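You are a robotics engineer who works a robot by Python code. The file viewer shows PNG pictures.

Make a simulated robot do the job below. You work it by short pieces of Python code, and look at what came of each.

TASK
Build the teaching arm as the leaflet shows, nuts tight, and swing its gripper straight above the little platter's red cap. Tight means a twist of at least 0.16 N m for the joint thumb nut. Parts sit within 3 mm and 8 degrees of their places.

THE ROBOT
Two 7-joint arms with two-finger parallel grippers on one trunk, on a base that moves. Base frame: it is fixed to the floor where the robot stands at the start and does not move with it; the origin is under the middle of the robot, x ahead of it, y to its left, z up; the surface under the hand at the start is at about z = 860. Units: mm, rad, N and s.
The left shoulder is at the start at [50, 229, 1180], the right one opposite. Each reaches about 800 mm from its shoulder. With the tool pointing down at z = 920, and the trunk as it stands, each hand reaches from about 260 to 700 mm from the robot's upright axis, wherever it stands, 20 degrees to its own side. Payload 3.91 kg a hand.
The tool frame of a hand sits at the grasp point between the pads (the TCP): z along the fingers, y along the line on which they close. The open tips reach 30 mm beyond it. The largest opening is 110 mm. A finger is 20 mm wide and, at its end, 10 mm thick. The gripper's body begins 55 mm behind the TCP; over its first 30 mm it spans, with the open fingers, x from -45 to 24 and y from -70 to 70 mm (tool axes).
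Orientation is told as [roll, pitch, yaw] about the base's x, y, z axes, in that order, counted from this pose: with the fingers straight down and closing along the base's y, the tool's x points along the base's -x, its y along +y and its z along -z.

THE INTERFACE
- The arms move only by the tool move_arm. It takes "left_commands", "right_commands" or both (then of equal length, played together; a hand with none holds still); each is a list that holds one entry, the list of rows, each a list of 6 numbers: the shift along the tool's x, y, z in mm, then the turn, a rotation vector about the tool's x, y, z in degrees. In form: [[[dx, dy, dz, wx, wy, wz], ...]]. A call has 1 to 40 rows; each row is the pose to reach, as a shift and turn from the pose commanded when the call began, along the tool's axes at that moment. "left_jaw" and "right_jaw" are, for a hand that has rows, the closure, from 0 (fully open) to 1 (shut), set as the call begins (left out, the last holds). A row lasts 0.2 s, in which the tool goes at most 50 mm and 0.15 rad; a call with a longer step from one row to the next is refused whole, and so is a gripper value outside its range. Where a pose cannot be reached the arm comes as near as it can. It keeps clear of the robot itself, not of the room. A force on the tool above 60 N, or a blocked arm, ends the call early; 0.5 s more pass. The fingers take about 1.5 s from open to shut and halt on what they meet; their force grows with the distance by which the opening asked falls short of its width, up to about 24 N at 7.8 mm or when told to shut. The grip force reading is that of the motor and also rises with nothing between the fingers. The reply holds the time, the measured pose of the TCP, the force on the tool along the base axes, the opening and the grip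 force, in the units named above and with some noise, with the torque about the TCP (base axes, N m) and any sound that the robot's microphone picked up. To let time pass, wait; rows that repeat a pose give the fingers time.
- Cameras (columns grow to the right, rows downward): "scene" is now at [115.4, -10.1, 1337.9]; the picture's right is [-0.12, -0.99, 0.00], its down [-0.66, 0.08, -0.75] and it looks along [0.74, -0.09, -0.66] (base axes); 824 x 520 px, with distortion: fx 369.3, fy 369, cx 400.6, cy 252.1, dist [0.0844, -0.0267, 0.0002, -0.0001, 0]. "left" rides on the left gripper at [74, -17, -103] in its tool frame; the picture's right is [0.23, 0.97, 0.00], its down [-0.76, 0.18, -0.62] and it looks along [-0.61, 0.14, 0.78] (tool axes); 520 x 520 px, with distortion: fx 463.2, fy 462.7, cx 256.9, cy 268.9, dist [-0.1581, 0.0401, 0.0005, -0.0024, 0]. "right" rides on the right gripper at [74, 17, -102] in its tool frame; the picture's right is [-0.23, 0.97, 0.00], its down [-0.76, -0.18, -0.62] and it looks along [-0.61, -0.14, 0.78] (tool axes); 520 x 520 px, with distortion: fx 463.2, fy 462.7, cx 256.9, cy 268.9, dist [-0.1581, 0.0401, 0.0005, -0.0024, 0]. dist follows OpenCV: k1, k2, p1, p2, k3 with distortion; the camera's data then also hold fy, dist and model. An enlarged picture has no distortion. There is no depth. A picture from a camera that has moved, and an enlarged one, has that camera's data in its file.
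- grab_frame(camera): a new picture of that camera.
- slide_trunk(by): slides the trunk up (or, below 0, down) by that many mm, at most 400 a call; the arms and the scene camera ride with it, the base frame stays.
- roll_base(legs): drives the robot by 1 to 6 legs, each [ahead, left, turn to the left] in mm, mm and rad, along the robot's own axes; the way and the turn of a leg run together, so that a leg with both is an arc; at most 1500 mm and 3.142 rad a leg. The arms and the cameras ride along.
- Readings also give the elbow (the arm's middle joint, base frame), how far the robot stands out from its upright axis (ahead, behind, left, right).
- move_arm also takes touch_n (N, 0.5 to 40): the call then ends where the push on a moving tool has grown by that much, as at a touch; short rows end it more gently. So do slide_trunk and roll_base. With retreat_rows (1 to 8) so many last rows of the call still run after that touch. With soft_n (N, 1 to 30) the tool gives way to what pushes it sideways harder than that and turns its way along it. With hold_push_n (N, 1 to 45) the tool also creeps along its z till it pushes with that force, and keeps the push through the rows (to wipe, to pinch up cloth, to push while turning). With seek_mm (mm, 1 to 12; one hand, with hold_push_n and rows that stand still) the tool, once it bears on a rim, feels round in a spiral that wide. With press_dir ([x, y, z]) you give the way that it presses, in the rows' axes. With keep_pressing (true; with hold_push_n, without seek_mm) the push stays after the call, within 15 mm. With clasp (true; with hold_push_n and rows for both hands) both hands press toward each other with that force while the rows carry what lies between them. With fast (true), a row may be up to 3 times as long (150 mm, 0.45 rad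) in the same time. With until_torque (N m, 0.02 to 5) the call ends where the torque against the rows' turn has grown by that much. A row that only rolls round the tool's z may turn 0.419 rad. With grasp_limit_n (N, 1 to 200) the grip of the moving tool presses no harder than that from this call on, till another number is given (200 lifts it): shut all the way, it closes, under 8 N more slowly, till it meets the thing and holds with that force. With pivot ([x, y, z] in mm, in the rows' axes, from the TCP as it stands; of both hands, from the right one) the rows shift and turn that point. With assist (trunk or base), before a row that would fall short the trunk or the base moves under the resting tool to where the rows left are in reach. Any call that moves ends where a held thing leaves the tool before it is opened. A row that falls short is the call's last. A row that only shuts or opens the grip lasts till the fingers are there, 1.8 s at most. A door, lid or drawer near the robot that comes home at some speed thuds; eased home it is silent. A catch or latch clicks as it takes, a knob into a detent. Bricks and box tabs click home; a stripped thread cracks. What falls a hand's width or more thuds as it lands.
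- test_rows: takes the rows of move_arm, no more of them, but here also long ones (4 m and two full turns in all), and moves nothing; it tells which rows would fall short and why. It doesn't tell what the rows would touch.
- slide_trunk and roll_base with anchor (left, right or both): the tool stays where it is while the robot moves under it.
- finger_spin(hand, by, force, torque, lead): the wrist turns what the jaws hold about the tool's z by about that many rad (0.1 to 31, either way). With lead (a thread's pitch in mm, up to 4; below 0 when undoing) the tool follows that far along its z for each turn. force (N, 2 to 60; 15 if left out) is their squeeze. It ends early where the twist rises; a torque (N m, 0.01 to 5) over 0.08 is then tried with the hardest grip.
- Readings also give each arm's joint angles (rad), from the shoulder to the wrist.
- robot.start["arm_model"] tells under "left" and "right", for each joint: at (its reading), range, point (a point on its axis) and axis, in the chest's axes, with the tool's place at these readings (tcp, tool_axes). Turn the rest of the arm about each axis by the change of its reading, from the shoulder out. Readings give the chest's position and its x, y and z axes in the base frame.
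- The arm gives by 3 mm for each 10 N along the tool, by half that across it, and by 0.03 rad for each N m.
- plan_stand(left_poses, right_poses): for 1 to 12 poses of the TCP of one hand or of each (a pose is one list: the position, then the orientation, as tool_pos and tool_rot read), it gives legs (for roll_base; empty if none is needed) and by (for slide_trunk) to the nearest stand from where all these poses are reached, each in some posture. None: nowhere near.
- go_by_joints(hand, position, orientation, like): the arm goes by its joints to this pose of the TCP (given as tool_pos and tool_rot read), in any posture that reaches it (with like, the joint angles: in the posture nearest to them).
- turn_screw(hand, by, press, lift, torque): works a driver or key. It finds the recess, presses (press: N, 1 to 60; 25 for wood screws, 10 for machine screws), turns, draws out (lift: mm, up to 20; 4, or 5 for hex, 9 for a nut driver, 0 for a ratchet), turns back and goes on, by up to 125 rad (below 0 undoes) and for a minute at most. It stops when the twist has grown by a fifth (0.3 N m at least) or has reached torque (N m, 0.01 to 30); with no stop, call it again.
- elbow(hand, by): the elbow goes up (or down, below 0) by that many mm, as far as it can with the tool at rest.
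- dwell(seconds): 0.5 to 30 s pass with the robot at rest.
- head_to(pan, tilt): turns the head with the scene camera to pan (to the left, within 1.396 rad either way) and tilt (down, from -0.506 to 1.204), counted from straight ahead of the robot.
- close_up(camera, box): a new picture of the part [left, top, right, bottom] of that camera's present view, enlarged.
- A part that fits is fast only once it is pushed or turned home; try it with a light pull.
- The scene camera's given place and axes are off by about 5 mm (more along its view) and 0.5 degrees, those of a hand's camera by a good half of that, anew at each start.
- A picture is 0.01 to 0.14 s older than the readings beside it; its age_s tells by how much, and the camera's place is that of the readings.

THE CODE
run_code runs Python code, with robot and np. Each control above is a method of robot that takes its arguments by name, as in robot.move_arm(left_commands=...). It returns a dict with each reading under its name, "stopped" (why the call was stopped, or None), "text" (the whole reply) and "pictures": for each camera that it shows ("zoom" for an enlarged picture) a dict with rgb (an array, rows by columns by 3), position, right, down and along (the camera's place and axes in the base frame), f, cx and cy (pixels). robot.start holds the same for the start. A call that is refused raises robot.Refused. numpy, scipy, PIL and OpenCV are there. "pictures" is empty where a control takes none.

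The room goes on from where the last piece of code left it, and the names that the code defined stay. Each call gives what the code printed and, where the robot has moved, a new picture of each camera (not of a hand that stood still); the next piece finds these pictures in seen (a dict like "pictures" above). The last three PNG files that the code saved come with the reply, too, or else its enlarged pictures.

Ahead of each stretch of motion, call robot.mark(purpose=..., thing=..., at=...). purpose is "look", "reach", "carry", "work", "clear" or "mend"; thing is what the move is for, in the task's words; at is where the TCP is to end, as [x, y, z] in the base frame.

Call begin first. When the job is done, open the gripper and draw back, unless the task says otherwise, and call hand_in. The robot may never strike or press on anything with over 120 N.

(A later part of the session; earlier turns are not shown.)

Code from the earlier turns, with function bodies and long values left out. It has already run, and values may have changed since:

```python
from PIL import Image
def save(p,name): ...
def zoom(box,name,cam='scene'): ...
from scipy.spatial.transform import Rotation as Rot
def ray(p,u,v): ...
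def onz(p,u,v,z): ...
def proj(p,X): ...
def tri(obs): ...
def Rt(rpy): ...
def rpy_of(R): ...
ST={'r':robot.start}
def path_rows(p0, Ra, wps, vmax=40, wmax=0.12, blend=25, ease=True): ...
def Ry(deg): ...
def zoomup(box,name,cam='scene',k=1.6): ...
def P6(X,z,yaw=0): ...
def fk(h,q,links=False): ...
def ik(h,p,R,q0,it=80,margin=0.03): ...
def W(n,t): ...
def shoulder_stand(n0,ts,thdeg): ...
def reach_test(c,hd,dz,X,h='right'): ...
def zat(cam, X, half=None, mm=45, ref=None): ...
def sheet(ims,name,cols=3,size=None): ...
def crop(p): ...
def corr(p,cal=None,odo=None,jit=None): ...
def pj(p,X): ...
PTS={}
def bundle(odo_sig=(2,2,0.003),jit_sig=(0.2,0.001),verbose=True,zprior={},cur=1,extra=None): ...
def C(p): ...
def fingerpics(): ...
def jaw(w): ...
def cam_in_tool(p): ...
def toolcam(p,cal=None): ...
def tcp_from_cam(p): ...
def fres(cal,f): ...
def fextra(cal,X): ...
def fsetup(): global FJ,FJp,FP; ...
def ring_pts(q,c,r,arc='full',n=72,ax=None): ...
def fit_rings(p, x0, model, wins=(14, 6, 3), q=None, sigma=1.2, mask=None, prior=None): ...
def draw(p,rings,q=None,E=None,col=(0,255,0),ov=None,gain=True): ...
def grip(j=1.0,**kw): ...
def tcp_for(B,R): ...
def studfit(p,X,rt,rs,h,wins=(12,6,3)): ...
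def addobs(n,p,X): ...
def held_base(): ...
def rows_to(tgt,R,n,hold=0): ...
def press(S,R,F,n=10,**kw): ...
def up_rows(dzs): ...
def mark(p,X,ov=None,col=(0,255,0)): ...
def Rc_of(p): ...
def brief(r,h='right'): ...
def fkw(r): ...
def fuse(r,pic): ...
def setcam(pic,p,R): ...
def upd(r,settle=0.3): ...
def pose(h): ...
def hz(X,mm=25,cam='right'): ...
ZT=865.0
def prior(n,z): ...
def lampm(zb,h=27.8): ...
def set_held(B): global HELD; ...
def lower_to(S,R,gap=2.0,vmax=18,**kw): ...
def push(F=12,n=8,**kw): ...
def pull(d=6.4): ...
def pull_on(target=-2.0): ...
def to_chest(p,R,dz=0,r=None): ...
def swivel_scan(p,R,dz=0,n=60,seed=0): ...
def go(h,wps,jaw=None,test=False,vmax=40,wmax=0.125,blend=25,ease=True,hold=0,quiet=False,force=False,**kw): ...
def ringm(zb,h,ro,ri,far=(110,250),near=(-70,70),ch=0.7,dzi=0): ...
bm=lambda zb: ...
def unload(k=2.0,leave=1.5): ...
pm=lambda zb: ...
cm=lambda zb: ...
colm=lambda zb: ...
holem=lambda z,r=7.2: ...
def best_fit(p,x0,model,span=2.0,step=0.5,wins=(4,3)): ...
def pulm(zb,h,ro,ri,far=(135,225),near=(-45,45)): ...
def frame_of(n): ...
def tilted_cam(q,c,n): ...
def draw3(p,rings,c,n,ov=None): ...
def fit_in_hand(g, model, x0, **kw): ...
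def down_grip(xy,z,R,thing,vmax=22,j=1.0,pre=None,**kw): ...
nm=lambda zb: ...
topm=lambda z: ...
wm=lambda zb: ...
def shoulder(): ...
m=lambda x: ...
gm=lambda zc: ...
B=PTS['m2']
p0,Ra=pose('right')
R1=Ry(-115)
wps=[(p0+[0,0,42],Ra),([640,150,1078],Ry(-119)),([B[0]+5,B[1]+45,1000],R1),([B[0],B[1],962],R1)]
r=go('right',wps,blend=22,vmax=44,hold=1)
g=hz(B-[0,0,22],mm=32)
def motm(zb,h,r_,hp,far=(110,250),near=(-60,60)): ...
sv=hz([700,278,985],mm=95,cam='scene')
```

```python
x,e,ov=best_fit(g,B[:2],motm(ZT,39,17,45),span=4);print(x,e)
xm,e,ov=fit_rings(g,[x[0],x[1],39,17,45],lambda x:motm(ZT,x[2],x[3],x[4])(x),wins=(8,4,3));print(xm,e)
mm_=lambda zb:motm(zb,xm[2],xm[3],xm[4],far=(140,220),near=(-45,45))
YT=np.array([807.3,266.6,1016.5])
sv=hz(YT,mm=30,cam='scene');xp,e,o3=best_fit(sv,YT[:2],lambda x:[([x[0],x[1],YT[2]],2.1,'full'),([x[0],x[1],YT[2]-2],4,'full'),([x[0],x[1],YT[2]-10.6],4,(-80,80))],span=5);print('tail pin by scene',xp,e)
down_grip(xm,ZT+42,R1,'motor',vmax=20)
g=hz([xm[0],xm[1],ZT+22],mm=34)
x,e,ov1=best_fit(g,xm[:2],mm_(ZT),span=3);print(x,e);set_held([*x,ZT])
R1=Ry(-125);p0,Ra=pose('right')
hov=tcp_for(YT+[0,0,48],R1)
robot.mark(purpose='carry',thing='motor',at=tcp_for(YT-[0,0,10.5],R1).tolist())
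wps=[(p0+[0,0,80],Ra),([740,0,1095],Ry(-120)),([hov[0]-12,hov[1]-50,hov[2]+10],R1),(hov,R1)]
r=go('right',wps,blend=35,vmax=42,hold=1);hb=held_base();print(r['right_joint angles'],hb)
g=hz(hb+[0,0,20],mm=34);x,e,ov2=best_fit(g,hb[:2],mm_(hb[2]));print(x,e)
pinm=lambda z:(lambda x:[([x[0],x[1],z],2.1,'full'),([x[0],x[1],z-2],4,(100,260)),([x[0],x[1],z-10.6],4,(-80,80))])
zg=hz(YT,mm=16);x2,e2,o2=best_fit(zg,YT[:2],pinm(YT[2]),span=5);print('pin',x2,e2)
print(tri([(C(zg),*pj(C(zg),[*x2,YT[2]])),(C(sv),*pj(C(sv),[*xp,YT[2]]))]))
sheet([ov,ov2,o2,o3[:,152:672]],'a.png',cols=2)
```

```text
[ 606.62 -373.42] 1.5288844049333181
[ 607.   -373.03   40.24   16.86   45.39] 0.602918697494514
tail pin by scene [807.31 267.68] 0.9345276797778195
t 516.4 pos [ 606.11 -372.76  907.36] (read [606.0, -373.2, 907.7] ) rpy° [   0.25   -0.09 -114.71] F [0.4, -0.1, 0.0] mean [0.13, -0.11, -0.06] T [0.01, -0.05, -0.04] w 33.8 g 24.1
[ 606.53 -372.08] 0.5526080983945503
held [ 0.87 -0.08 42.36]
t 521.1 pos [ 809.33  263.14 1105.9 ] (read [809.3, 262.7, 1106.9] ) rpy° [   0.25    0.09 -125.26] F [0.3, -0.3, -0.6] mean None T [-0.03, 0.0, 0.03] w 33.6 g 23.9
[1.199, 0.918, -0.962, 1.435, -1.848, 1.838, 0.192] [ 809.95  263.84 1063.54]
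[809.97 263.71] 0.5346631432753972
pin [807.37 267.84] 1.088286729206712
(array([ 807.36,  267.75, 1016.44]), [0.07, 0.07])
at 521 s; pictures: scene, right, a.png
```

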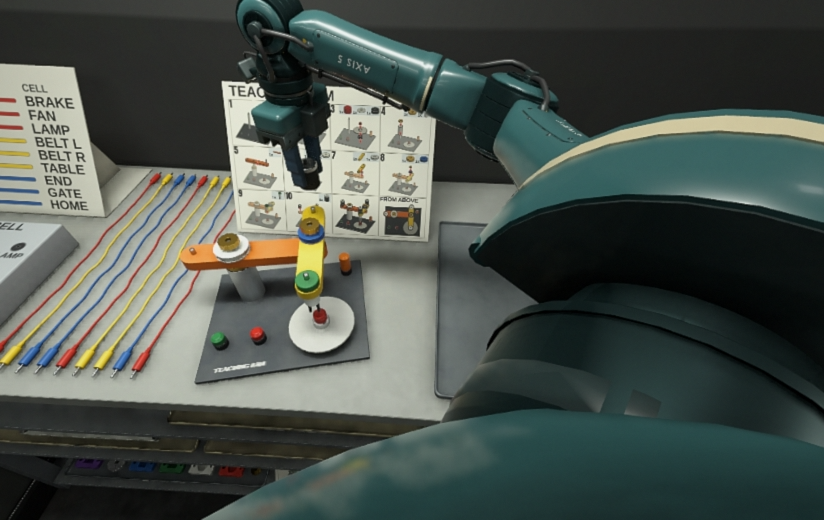

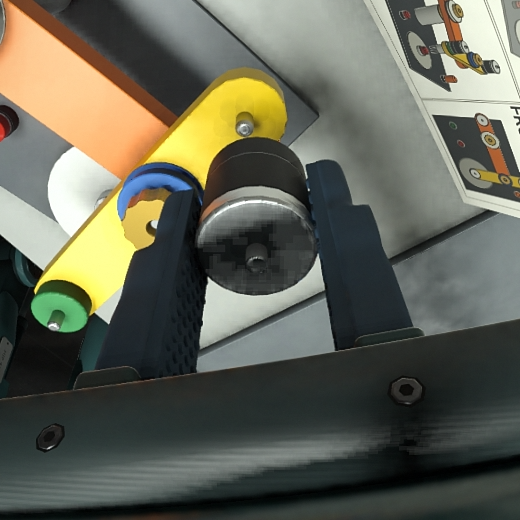

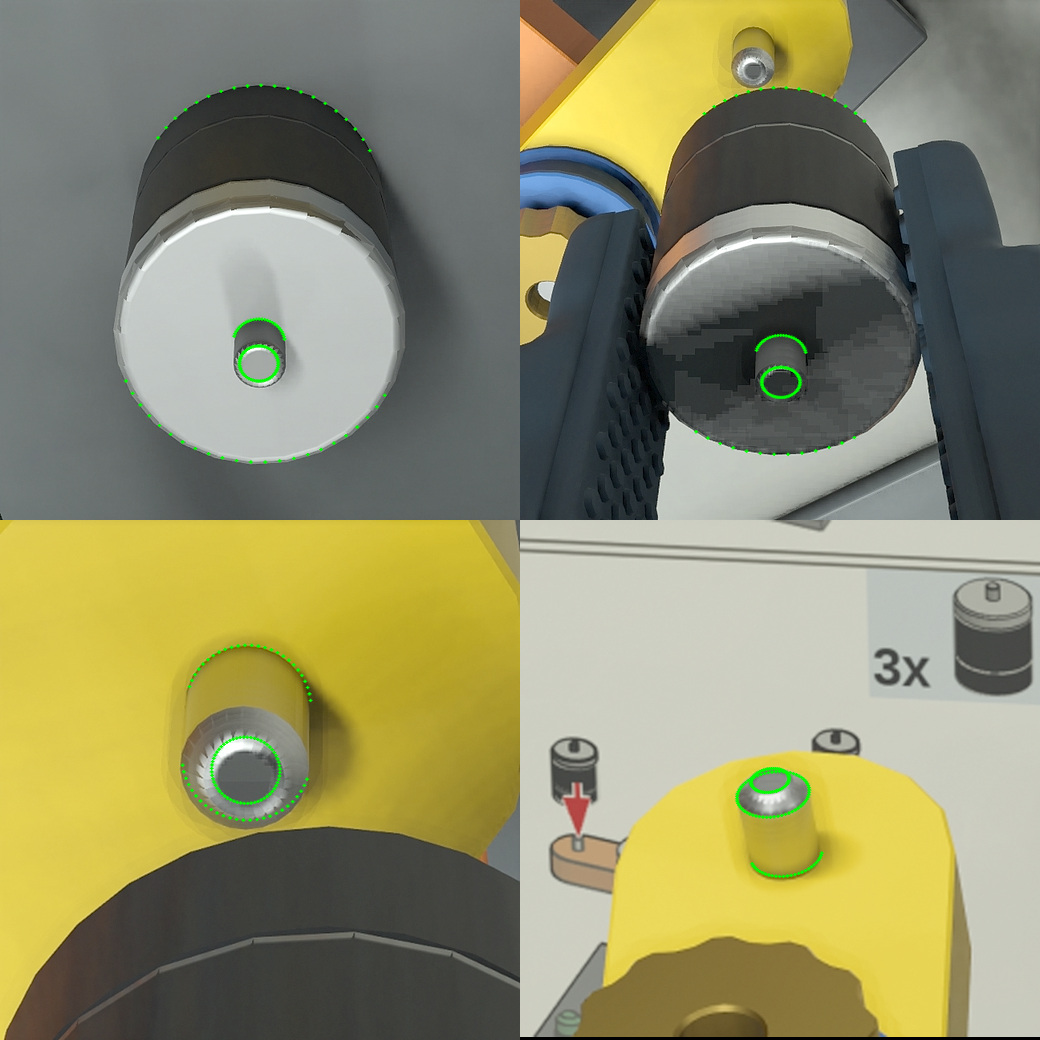

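```python
set_held([x[0],x[1],hb[2]])
YT=np.array([807.4,267.8,1016.4])
R2=Rot.from_euler('x',0.7,degrees=True).as_matrix()@R1
lower_to(YT,R2,gap=2.5)
robot.mark(purpose='work',thing='motor',at=tcp_for(YT-[0,0,10.5],R2).tolist())
r=push(13,11)
def pull_on(target=-3.0,k=2.0,thr=-2.0):
    for i in range(3):
        f=ST['r']['right_mean force'][2]
        if f<thr or 'pop' in ST['r']['text']:break
        d=(f-target)/k
        r=upd(robot.move_arm(right_commands=[up_rows([d,d,d])]));brief(r)
    return 'pop' not in ST['r']['text']
ok=False
if 'snap' in r['text']:
    r=pull(10);ok=pull_on()
print(ok,held_base())
```

```text
held [ 0.77  0.02 42.36]
t 522.4 pos [ 806.94  268.23 1060.05] (read [807.1, 268.0, 1060.5] ) rpy° [  -0.48    0.18 -124.79] F [0.5, -0.4, -1.2] mean None T [0.03, -0.01, 0.02] w 33.6 g 24.1
t 524.8 pos [ 807.05  267.03 1044.47] (read [806.6, 266.8, 1044.0] ) rpy° [  -0.9     0.57 -124.82] F [1.7, -3.0, 11.7] mean [1.28, -1.22, 7.54] T [0.1, 0.29, 0.06] w 33.6 g 24.2
  > heard: snap
part base [ 807.19  268.38 1002.12]
t 525.9 pos [ 805.49  266.96 1046.95] (read [805.6, 266.7, 1047.4] ) rpy° [  -0.34    0.23 -124.9 ] F [-1.0, 0.8, -0.8] mean [-0.32, -0.13, -0.63] T [0.02, -0.1, -0.03] w 33.3 g 24.2
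t 526.6 pos [ 806.13  267.53 1047.77] (read [806.1, 266.8, 1047.7] ) rpy° [  -0.2     0.3  -124.76] F [-0.2, -0.4, -2.8] mean [-0.49, -0.32, -2.26] T [-0.03, -0.12, -0.01] w 33.3 g 24.2
True [ 806.59  268.42 1005.41]
at 527 s; pictures: scene, right
```

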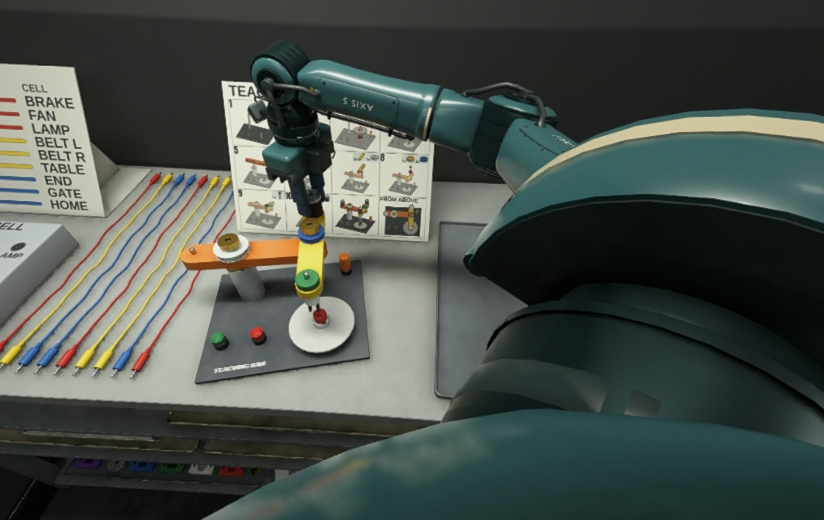

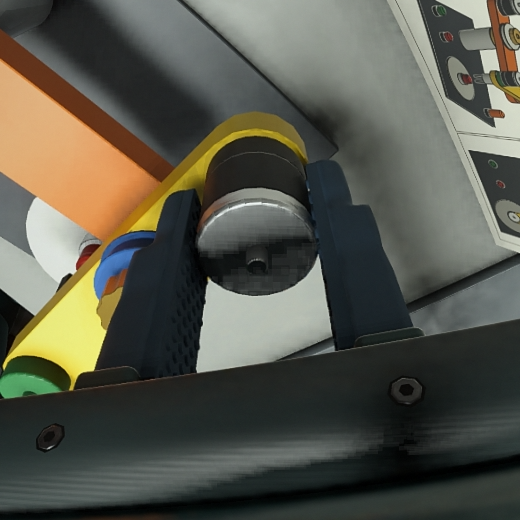

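```python
robot.mark(purpose='clear',thing='motor',at=[806,267,1100])
r=grip(jaw(48))
B=PTS['m1'];print(B);p0,Ra=pose('right')
sh=shoulder();u=(B-sh)[:2];print(np.linalg.norm(u));u/=np.linalg.norm(u);u=np.r_[u,0];Bq=np.array([B[0],B[1],0])
WP={}
for yw in(-20,-45,-170):
    R1=Ry(yw)
    WP[yw]=[(p0+[0,0,52],Ra),([730,100,1090],Ry(-125+(yw+125)*0.3)),(Bq+u*60+[50,25,975],Ry(yw+(-125-yw)*0.1)),(Bq+u*10+[0,0,958],R1)]
    go('right',WP[yw]+[(Bq+[0,0,935],R1),(Bq+[0,0,909],R1)],blend=22,vmax=44,test=True)
```

```text
t 527.2 pos [ 806.9   267.49 1049.69] (read [805.8, 266.2, 1049.5] ) rpy° [  -0.63    0.24 -124.82] F [-0.3, 0.2, 0.3] mean [-0.3, 0.08, -1.19] T [-0.02, 0.01, 0.01] w 47.3 g 0.0
[ 471.01 -140.86  910.04]
217.24048142620322
20 every row is in reach
19 every row is in reach
19 every row is in reach
at 527 s; pictures: scene, right
```

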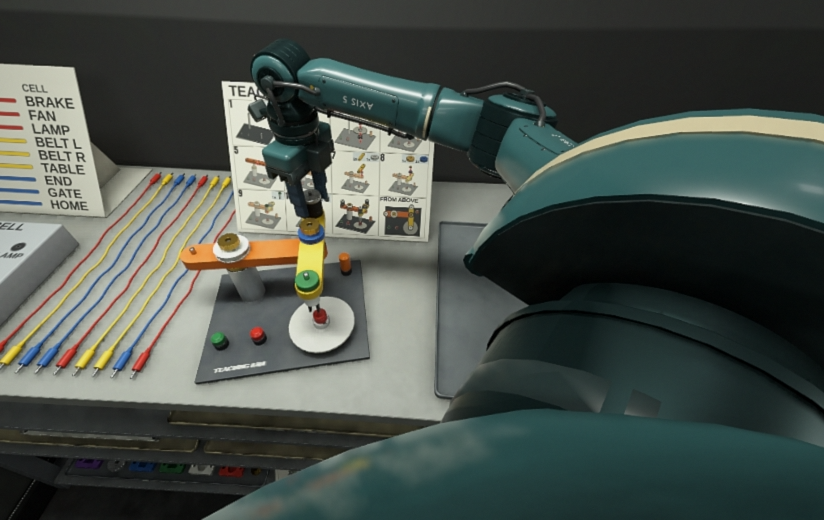

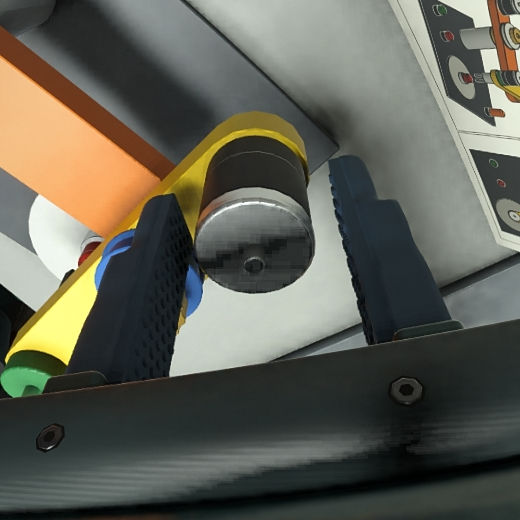

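```python
yw=-40;R1=Ry(yw)
wps=[(p0+[0,0,58],Ra),([730,100,1095],Ry(-100)),(Bq+u*60+[50,25,978],Ry(-48)),(Bq+u*10+[0,0,960],R1)]
robot.mark(purpose='reach',thing='motor',at=[B[0],B[1],909])
r=go('right',wps,blend=18,vmax=44,hold=1,jaw=jaw(52));print(r['right_joint angles'])
g=hz(B-[0,0,22],mm=34)
x,e,ov=best_fit(g,B[:2],motm(ZT,xm[2],xm[3],xm[4]),span=4);print(x,e)
OT=np.array([758.4,461.4,995.0])
sv=hz(OT,mm=30,cam='scene');xp,e,o3=best_fit(sv,OT[:2],lambda x:[([x[0],x[1],OT[2]],2.1,'full'),([x[0],x[1],OT[2]-2],4,'full'),([x[0],x[1],OT[2]-10.6],4,(-80,80))],span=5);print('tail pin by scene',xp,e)
sw=hz([790,268,1025],mm=45,cam='scene')
sheet([ov,o3[:,152:672],crop(sw)],'a.png')
```

```text
t 531.2 pos [ 473.1  -147.3   957.28] (read [473.3, -147.7, 957.7] ) rpy° [  0.09  -0.23 -40.04] F [0.2, 0.3, -0.6] mean None T [-0.01, 0.01, 0.01] w 52.7 g 0.0
[0.808, 2.414, -2.19, 2.388, -2.192, 0.403, -1.518]
[ 469.14 -141.  ] 0.5525383045086101
tail pin by scene [760.59 461.88] 0.6100624891778945
at 531 s; pictures: scene, right, a.png
```

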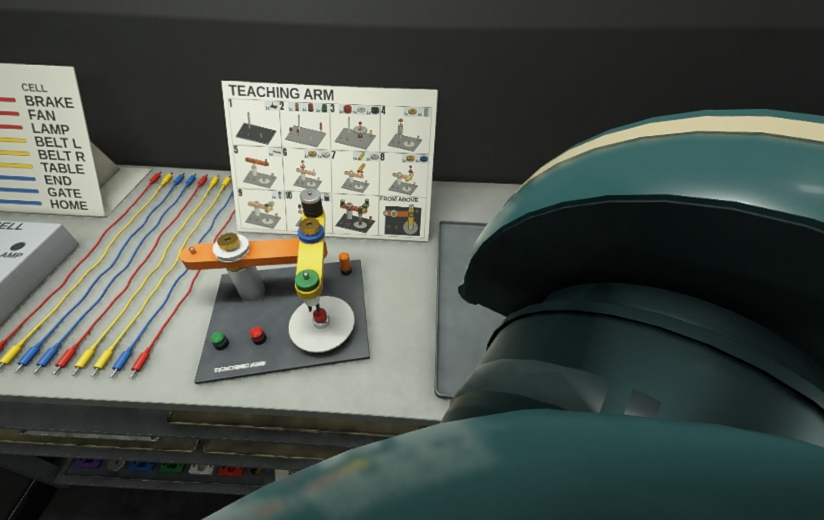

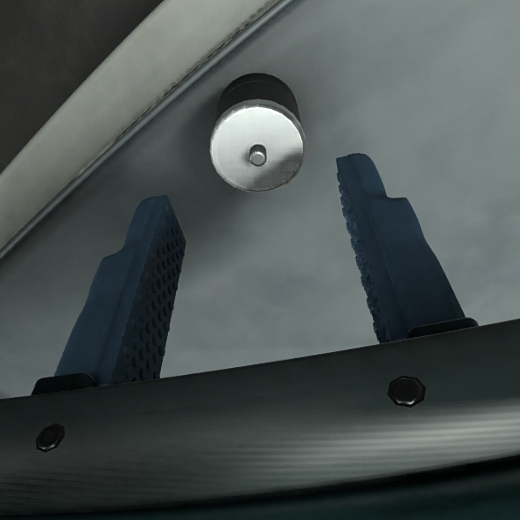

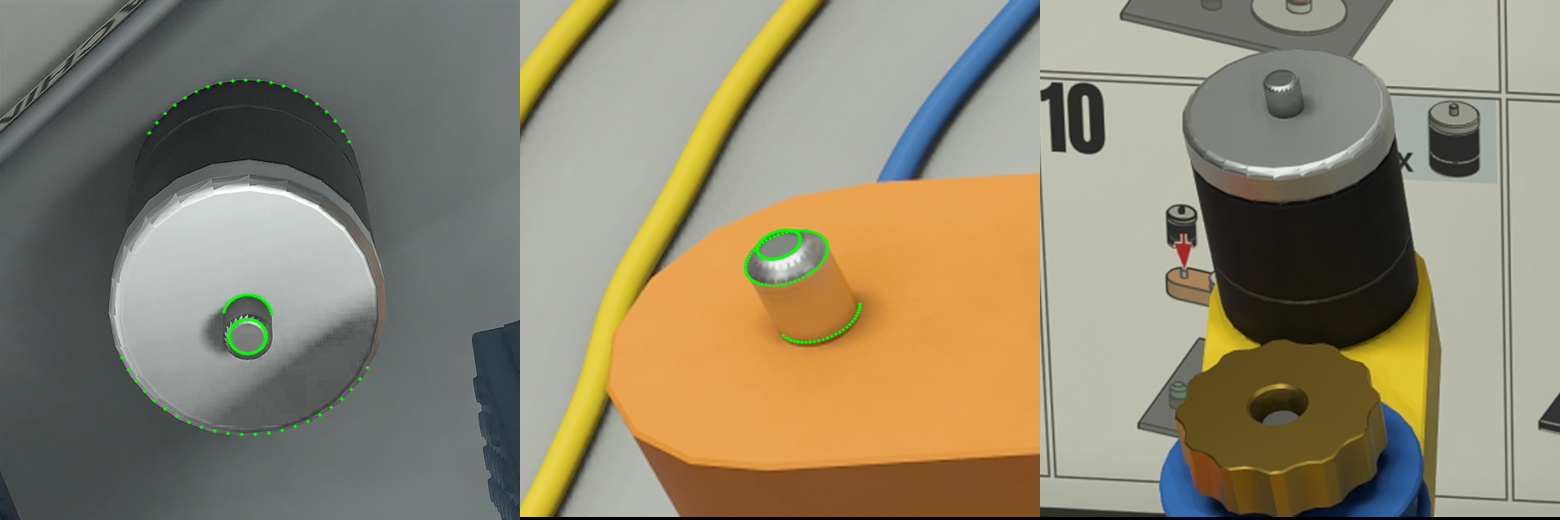

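```python
import inspect
print(pose('right'))
print('x',x,'xp',xp,'OT',OT, 'u',u)
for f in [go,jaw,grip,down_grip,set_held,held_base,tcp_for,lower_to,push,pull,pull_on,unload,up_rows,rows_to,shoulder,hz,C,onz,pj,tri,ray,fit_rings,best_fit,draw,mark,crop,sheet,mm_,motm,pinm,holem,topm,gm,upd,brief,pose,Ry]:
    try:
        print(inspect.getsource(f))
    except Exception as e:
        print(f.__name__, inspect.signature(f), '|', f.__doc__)
```

```text
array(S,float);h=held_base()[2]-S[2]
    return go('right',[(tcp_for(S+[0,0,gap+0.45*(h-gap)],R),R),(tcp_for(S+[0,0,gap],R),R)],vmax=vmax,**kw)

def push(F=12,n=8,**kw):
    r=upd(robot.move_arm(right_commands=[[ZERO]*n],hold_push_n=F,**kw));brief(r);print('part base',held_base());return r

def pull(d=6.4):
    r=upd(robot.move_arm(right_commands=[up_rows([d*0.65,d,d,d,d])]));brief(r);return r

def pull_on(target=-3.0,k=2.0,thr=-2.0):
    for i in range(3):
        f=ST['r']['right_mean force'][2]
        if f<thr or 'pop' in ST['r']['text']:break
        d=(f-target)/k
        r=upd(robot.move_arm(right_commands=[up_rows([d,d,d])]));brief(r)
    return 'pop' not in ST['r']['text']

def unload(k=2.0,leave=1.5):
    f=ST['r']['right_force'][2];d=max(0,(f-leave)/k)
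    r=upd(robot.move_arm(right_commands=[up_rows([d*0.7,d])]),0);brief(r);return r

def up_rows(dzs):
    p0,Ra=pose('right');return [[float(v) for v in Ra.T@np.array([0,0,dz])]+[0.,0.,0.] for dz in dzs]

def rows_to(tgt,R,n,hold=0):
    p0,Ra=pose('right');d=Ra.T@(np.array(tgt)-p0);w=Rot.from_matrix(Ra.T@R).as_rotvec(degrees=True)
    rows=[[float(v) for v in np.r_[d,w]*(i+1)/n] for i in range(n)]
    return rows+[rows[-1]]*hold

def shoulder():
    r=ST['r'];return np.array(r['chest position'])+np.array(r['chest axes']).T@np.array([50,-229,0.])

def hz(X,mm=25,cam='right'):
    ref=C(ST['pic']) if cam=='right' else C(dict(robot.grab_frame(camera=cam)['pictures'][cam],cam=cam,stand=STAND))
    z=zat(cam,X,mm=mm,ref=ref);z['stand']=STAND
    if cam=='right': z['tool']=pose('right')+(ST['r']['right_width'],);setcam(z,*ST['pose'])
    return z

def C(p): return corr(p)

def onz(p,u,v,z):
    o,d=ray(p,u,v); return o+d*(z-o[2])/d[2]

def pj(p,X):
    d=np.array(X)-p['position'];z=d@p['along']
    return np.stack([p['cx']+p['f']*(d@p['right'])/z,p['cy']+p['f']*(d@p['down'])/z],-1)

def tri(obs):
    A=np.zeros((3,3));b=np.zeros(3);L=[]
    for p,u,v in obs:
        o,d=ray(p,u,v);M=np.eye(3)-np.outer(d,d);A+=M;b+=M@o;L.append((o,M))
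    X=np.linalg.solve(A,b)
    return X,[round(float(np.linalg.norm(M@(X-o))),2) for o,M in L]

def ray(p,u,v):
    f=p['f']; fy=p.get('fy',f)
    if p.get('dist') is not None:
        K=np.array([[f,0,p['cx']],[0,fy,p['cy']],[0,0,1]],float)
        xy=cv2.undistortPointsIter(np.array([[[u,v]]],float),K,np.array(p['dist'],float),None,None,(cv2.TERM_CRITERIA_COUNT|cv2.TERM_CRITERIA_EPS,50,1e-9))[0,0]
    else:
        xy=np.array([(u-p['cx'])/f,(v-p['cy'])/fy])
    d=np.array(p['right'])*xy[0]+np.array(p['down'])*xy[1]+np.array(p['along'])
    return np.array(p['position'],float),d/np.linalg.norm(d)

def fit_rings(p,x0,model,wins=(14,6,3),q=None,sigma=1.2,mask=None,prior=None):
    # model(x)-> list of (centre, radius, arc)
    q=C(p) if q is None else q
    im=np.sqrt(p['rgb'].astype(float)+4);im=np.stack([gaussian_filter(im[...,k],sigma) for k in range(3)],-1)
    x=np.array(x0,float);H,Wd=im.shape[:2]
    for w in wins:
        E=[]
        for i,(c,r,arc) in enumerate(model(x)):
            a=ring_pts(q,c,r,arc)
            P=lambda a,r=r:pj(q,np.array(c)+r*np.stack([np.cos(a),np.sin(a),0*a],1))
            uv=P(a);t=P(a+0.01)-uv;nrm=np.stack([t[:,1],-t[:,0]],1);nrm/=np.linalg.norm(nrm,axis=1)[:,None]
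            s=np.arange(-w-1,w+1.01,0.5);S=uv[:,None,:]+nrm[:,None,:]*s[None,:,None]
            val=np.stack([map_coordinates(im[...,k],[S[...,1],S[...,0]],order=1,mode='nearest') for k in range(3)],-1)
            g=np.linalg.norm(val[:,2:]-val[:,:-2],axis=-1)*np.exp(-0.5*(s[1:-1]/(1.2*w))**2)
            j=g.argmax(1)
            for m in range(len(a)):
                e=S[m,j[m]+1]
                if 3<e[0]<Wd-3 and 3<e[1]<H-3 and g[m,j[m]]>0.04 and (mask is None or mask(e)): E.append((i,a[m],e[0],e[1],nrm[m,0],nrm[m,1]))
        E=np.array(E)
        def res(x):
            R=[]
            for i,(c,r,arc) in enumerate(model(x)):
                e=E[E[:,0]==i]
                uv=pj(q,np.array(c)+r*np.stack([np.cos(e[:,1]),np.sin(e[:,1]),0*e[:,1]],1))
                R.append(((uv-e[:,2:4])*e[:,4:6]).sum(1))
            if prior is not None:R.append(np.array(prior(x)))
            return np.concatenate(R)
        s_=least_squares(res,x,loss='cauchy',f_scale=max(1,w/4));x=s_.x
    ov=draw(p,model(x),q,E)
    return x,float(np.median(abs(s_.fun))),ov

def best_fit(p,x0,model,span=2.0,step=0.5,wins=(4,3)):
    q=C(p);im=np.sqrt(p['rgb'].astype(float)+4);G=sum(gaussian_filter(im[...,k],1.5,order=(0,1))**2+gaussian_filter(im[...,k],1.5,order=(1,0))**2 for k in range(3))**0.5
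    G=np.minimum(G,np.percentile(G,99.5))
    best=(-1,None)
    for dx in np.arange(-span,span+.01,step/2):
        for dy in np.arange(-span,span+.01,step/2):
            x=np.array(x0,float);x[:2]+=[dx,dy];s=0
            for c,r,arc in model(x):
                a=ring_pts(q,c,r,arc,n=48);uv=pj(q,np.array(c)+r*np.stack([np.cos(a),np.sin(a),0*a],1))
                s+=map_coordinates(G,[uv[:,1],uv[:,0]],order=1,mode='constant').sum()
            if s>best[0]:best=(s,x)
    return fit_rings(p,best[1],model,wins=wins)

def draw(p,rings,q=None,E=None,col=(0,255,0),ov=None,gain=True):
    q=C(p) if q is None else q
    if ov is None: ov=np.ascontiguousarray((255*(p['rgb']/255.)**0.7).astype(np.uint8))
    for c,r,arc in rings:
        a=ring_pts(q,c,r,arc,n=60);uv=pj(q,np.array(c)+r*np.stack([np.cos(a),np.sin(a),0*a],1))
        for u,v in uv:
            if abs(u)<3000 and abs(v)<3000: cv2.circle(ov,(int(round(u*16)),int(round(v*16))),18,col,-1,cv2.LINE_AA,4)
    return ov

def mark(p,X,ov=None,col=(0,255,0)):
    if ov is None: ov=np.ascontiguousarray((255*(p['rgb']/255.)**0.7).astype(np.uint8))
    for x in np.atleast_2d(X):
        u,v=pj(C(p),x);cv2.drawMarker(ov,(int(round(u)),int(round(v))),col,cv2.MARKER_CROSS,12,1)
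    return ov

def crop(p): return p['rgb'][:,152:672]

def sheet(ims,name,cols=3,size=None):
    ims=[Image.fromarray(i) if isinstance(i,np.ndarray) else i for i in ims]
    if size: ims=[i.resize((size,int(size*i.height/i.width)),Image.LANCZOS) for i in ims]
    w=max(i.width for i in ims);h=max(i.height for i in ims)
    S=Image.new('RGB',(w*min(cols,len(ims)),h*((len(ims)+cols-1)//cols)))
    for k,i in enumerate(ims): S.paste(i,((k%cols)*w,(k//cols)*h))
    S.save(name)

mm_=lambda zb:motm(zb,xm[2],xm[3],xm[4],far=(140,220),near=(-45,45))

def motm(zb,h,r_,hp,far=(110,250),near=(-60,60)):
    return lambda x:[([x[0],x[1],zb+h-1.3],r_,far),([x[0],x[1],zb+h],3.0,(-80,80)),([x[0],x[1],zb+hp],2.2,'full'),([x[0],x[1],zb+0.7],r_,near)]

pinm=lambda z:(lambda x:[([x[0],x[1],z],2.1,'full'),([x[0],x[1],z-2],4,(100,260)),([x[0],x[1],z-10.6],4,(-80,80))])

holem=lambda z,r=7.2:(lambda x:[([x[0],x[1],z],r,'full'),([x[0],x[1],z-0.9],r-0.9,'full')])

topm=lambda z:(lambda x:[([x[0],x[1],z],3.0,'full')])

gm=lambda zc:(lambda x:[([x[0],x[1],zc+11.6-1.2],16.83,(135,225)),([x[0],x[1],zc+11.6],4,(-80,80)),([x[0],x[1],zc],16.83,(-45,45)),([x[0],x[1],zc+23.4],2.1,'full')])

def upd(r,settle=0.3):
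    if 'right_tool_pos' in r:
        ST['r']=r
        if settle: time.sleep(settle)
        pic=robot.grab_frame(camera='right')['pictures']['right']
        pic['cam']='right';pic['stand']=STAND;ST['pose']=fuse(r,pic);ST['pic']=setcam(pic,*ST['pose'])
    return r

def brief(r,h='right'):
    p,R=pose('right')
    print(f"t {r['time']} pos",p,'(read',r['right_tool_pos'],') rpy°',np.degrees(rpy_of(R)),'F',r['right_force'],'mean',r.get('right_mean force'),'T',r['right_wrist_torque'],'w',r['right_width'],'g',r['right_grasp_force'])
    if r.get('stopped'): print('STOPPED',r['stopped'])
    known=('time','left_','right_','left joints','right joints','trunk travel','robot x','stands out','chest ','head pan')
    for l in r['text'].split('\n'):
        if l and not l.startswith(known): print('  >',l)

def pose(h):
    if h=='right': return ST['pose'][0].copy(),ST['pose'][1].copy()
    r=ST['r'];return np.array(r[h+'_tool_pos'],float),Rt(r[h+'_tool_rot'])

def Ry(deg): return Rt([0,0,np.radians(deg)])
at 531 s; pictures: none, as the robot has not moved
```

```python
print(pose('right'))
print('x',x,'xp',xp,'OT',OT, 'u',u, 'xm',xm)
pr=robot.grab_frame(camera='right')['pictures']['right']
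ps=robot.grab_frame(camera='scene')['pictures']['scene']
Image.fromarray(pr['rgb']).save('a.png');Image.fromarray(ps['rgb']).save('b.png')
```

```text
(array([ 473.1 , -147.3 ,  957.28]), array([[-0.77,  0.64,  0.  ],
       [ 0.64,  0.77, -0.  ],
       [-0.  ,  0.  , -1.  ]]))
x [ 469.14 -141.  ] xp [760.59 461.88] OT [758.4 461.4 995. ] u [ 0.46 -0.89  0.  ] xm [ 607.   -373.03   40.24   16.86   45.39]
at 531 s; pictures: a.png, b.png
```

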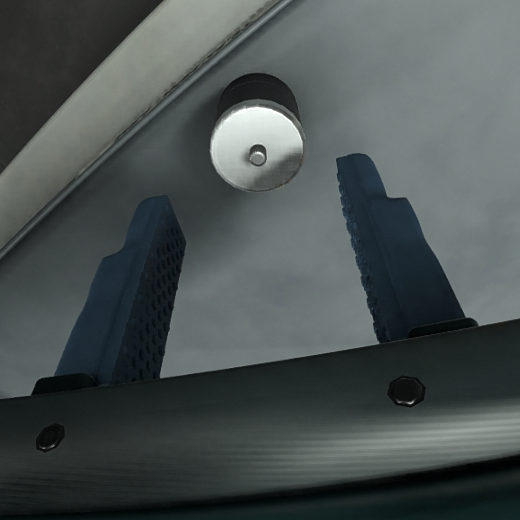

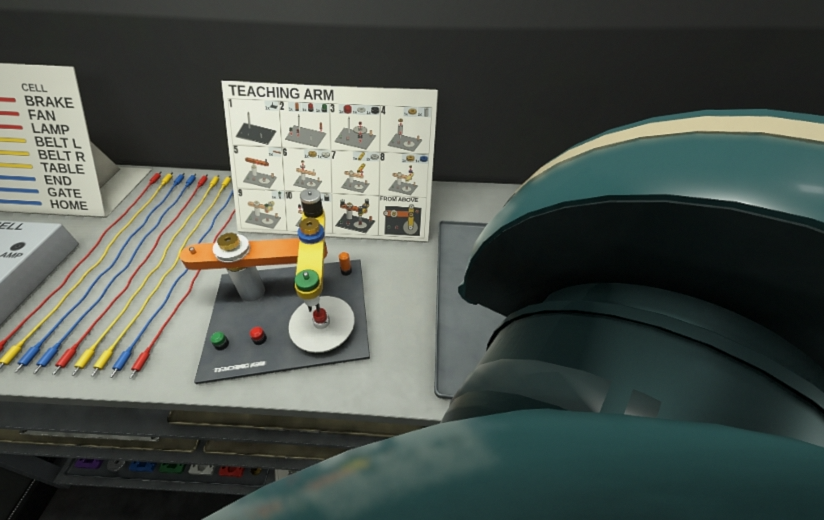

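```python
z1=hz([x[0],x[1],ZT+30],mm=32)
x1,e,ov=best_fit(z1,x,mm_(ZT),span=2)
print(x1,e)
R1=Ry(-40);R2=Ry(-75)
print('shoulder',shoulder())
G=np.array([x1[0],x1[1],ZT+44.])
print(go('right',[(G+[0,0,25],R1),(G,R1)],test=True))
H=np.array([xp[0],xp[1],995-12+44+48.])
print('H',H)
sheet([ov],'a.png',cols=1)
print(ST['r']['text'])
```

```text
[ 469.17 -140.97] 0.5161906670208259
shoulder [ 370.64   52.3  1282.6 ]
4 every row is in reach
True
H [ 760.59  461.88 1075.  ]
time: 531.2
left_tool_pos: [165.1, 753.2, 1283.6]
left_tool_rot: [0.001, -0.003, 0.739]
left_force: [0.2, 0.3, 0.1]
left_wrist_torque: [0.01, -0.02, -0.03]
left_width: 110.0
left_grasp_force: 0.0
left_joint angles: [2.37, 1.34, -1.88, 1.751, -1.302, 1.998, -2.698]
left_elbow: [-89.1, 655.0, 1343.5]
right_tool_pos: [473.3, -147.7, 957.7]
right_tool_rot: [0.001, -0.004, -0.7]
right_force: [0.2, 0.3, -0.6]
right_wrist_torque: [-0.01, 0.01, 0.01]
right_width: 52.7
right_grasp_force: 0.0
right_joint angles: [0.808, 2.414, -2.19, 2.388, -2.192, 0.403, -1.518]
right_elbow: [391.6, -224.1, 1426.5]
right joints allow a turn about the tool's z of: [4.712, -2.269]
trunk travel left (down, up): [-503.0, 0.0]
robot x, y, heading: [178.6, 185.6, 0.739]
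stands out: [415.0, 295.0, 587.0, 518.0]
chest position: [179.6, 188.1, 1282.6]
chest axes: [[0.7399, 0.6727, 0.0], [-0.6727, 0.7399, 0.0], [0.0, 0.0, 1.0]]
head pan, tilt: [-0.901, 0.801]
at 531 s; pictures: scene, a.png
```

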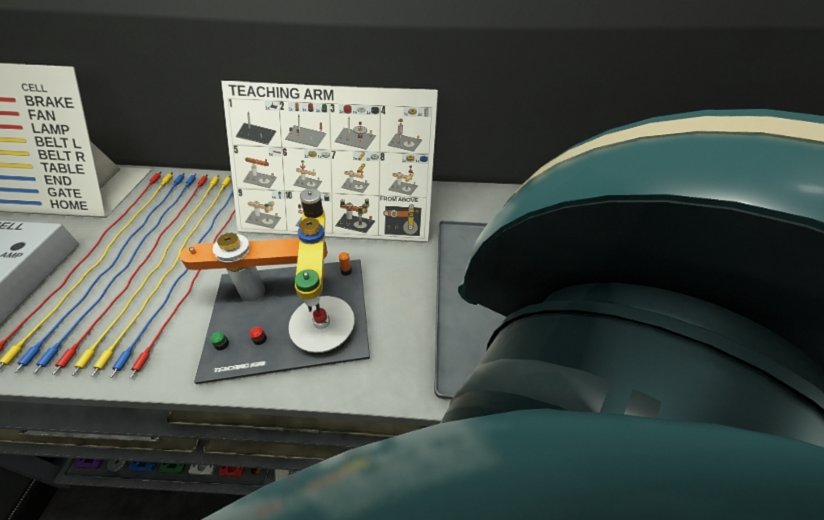

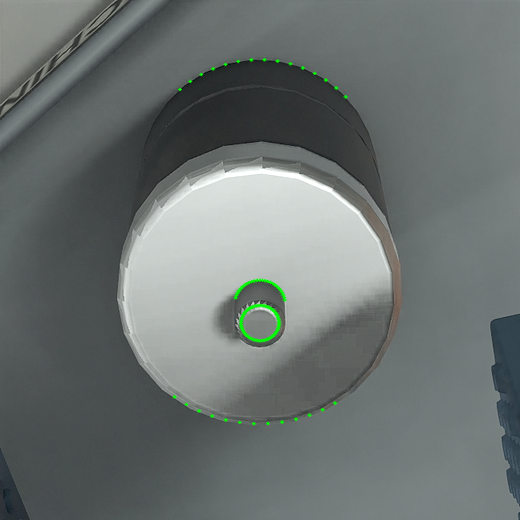

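```python
r=down_grip(x1,ZT+44,R1,'motor')
z2=hz([x1[0],x1[1],ZT+30],mm=32)
x2,e,ov=best_fit(z2,x1,mm_(ZT),span=2)
print(x2,e)
set_held([x2[0],x2[1],ZT])
sheet([ov,ST['pic']['rgb']],'a.png',cols=2)
```

```text
t 533.3 pos [ 469.88 -141.54  908.89] (read [470.1, -142.4, 908.6] ) rpy° [ -0.25   0.21 -40.19] F [-0.3, 0.2, 0.2] mean [0.01, 0.04, 0.23] T [0.02, -0.01, 0.0] w 33.5 g 24.5
[ 469.19 -140.92] 0.9353079036992922
held [ 0.78  0.22 43.89]
at 533 s; pictures: scene, right, a.png
```

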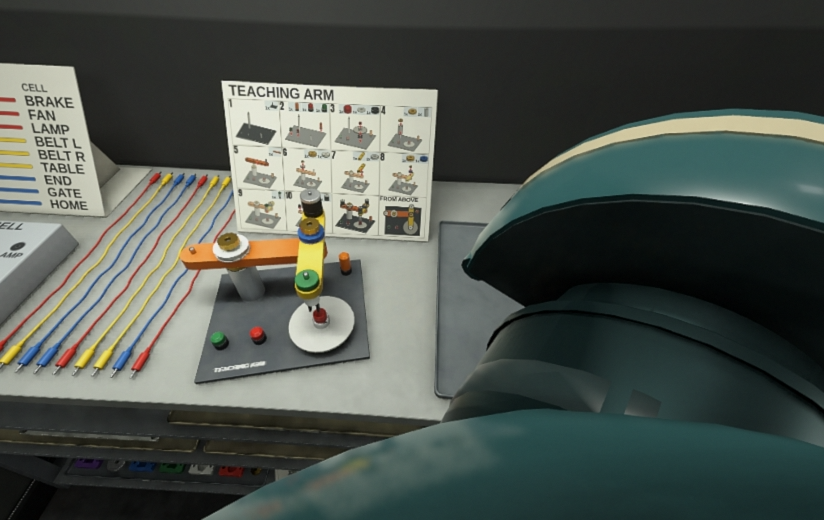

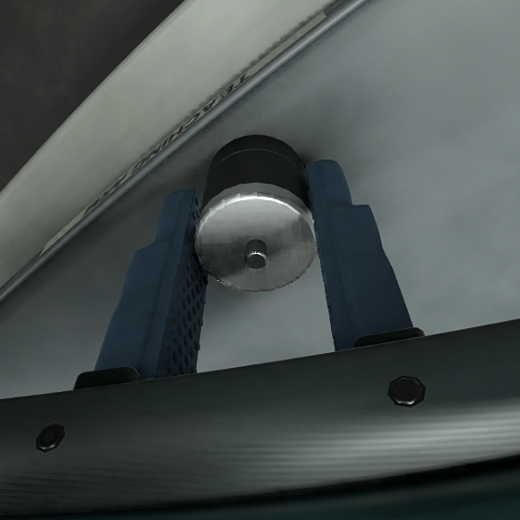

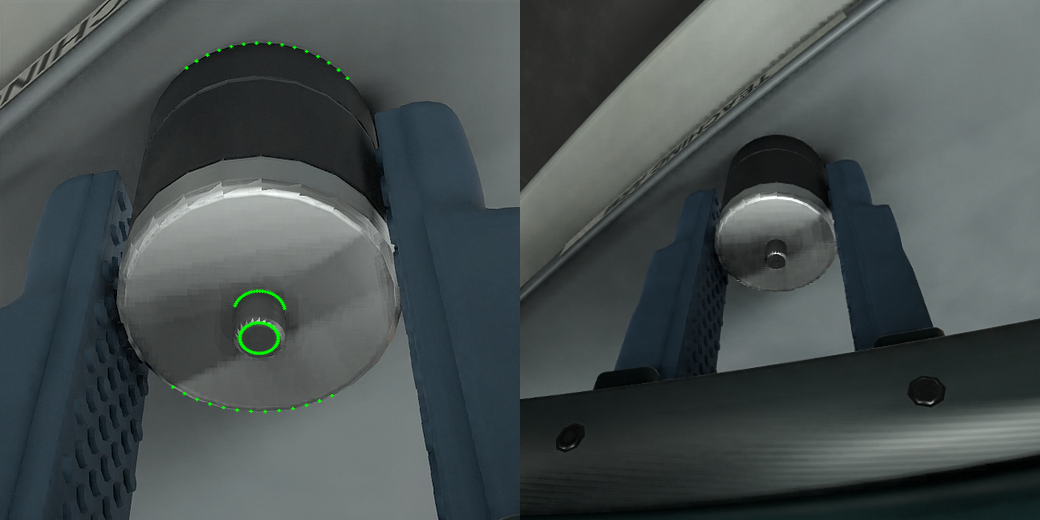

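```python
R2=Ry(-75)
S=np.array([759.5,461.7,983.])
xt=R2[:,0]
Hh=tcp_for(S+[0,0,12+48]-4*xt,R2)
print(Hh)
p0,_=pose('right')
for wp in ([(p0+[3,-3,45],R1),(np.array([590,-90,1040.]),Ry(-48)),(np.array([715,230,1115.]),Ry(-65)),(Hh+[-8,-35,18],R2),(Hh,R2)],):
    print(go('right',wp,test=True,vmax=46))
```

```text
[ 760.52  457.03 1086.89]
20 every row is in reach
True
at 533 s; pictures: scene
```

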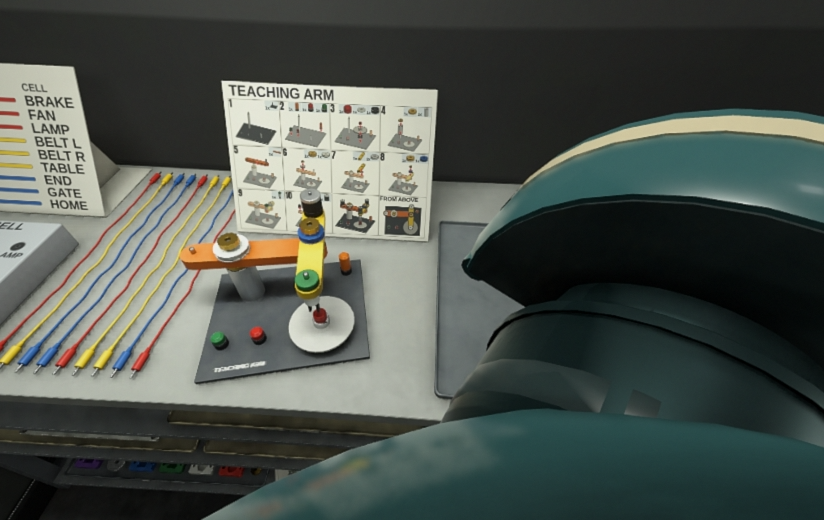

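```python
robot.mark(purpose='carry',thing='motor',at=tcp_for(S,R2).tolist())
r=go('right',wp,vmax=46,hold=1)
z3=hz([S[0],S[1],992],mm=18)
x3,e,ov=best_fit(z3,S[:2],pinm(995),span=4)
print(x3,e)
hb=held_base()
z4=hz(hb+[0,0,30],mm=32)
x4,e4,ov4=best_fit(z4,hb[:2],mm_(hb[2]),span=1.5)
print('held',hb,x4,e4)
sheet([ov,ov4],'a.png',cols=2)
```

```text
t 538.3 pos [ 759.72  455.42 1089.48] (read [759.4, 454.6, 1089.4] ) rpy° [  0.4   -0.09 -74.78] F [0.1, -0.3, -0.6] mean None T [0.02, 0.03, -0.01] w 33.3 g 24.0
[759.58 461.77] 1.4504268376581093
held [ 760.04  456.24 1045.59] [759.68 456.36] 1.0560119367012006
at 538 s; pictures: scene, right, a.png
```

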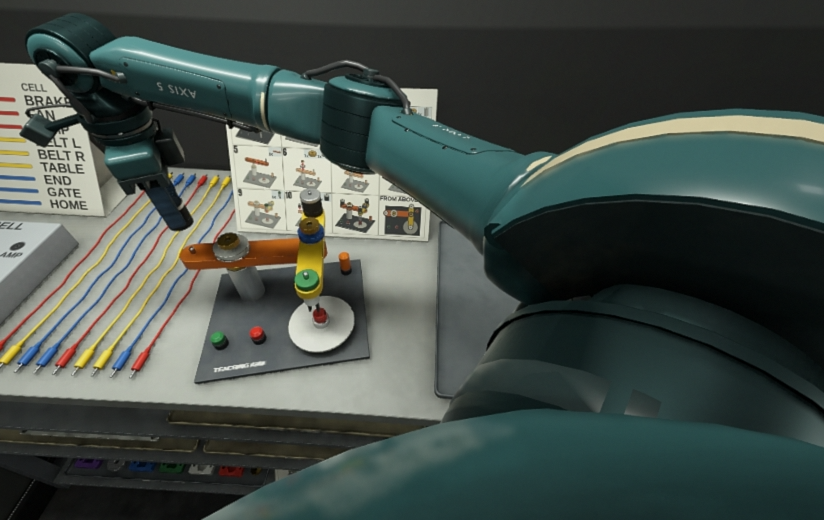

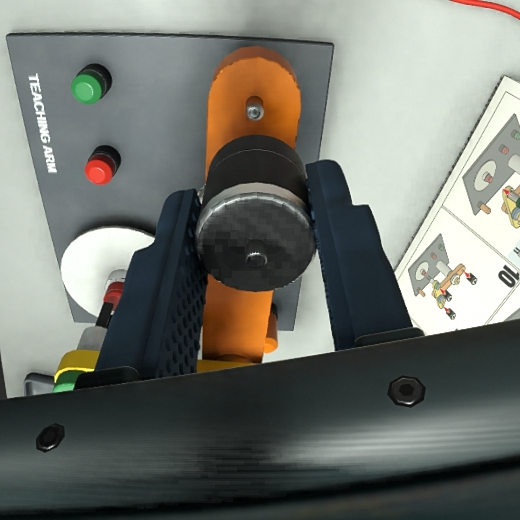

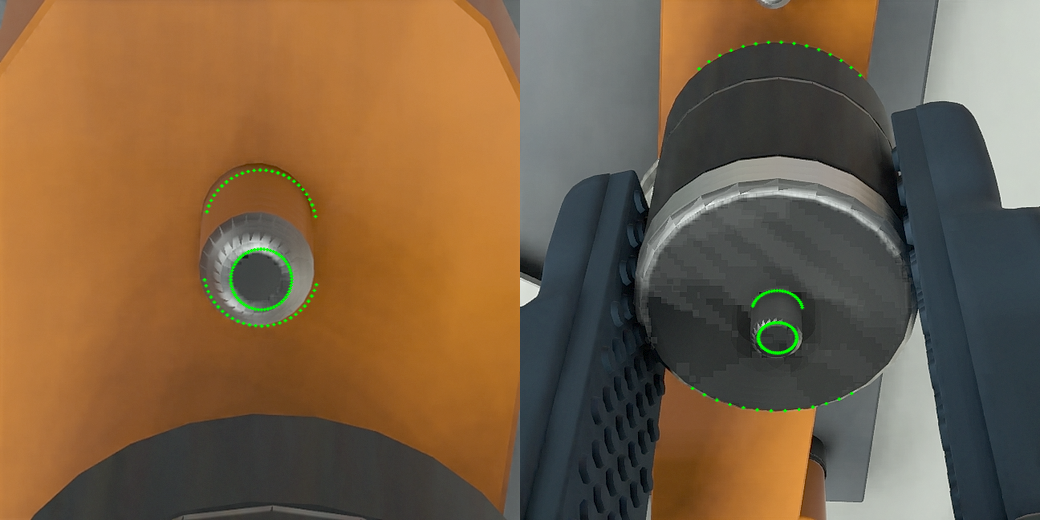

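```python
set_held([x4[0],x4[1],hb[2]])
St=np.array([759.35,461.7,995.])
r=lower_to(St,R2,gap=2.0)
print('held base',held_base())
zs=hz([St[0],St[1],1000],mm=40,cam='scene')
ov=draw(zs,[(held_base(),16.86,'full'),([xp[0],xp[1],993],4,'full')])
sheet([ov,ST['pic']['rgb']],'a.png',cols=2)
```

```text
held [ 0.99 -0.09 43.89]
t 539.6 pos [ 760.2   461.33 1041.42] (read [760.8, 460.9, 1041.3] ) rpy° [ -0.26   0.21 -75.24] F [-0.1, 0.5, -0.4] mean None T [-0.02, 0.01, -0.01] w 33.3 g 24.4
held base [759.63 462.36 997.54]
at 540 s; pictures: scene, right, a.png
```

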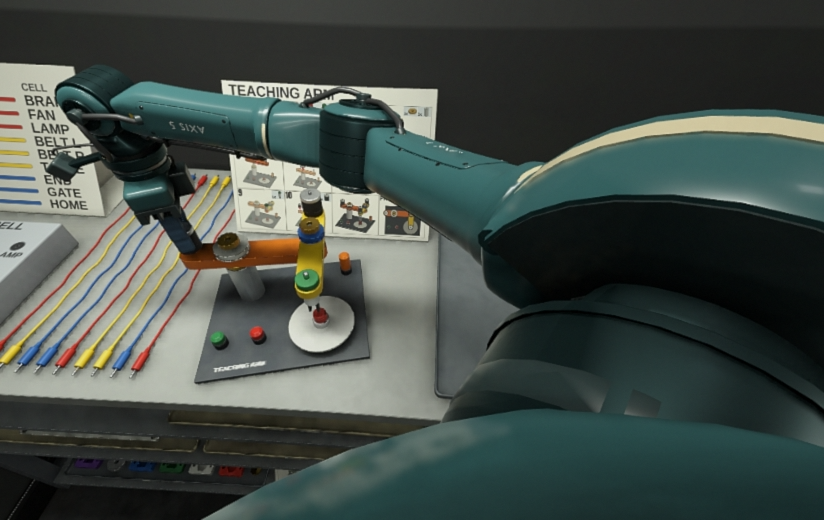

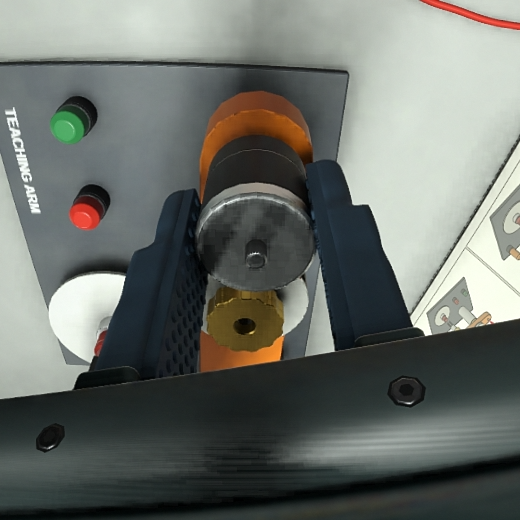

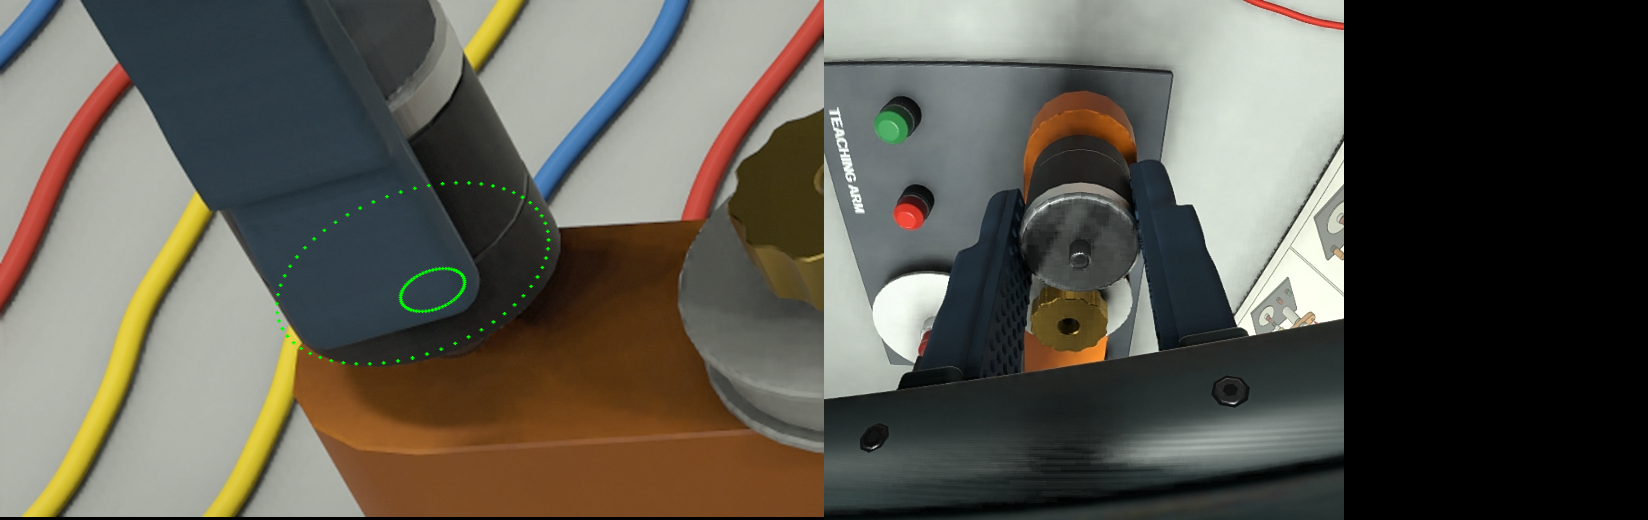

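```python
robot.mark(purpose='work',thing='motor',at=tcp_for([759.4,461.7,983],R2).tolist())
r=push(13,11)
```

```text
t 542.0 pos [ 758.82  462.15 1028.36] (read [759.3, 462.5, 1028.5] ) rpy° [  0.06   0.44 -75.18] F [0.7, -1.0, 12.0] mean [0.82, -0.13, 7.93] T [-0.08, 0.04, 0.06] w 33.3 g 23.8
  > heard: snap
part base [758.43 463.42 984.49]
at 542 s; pictures: scene, right
```

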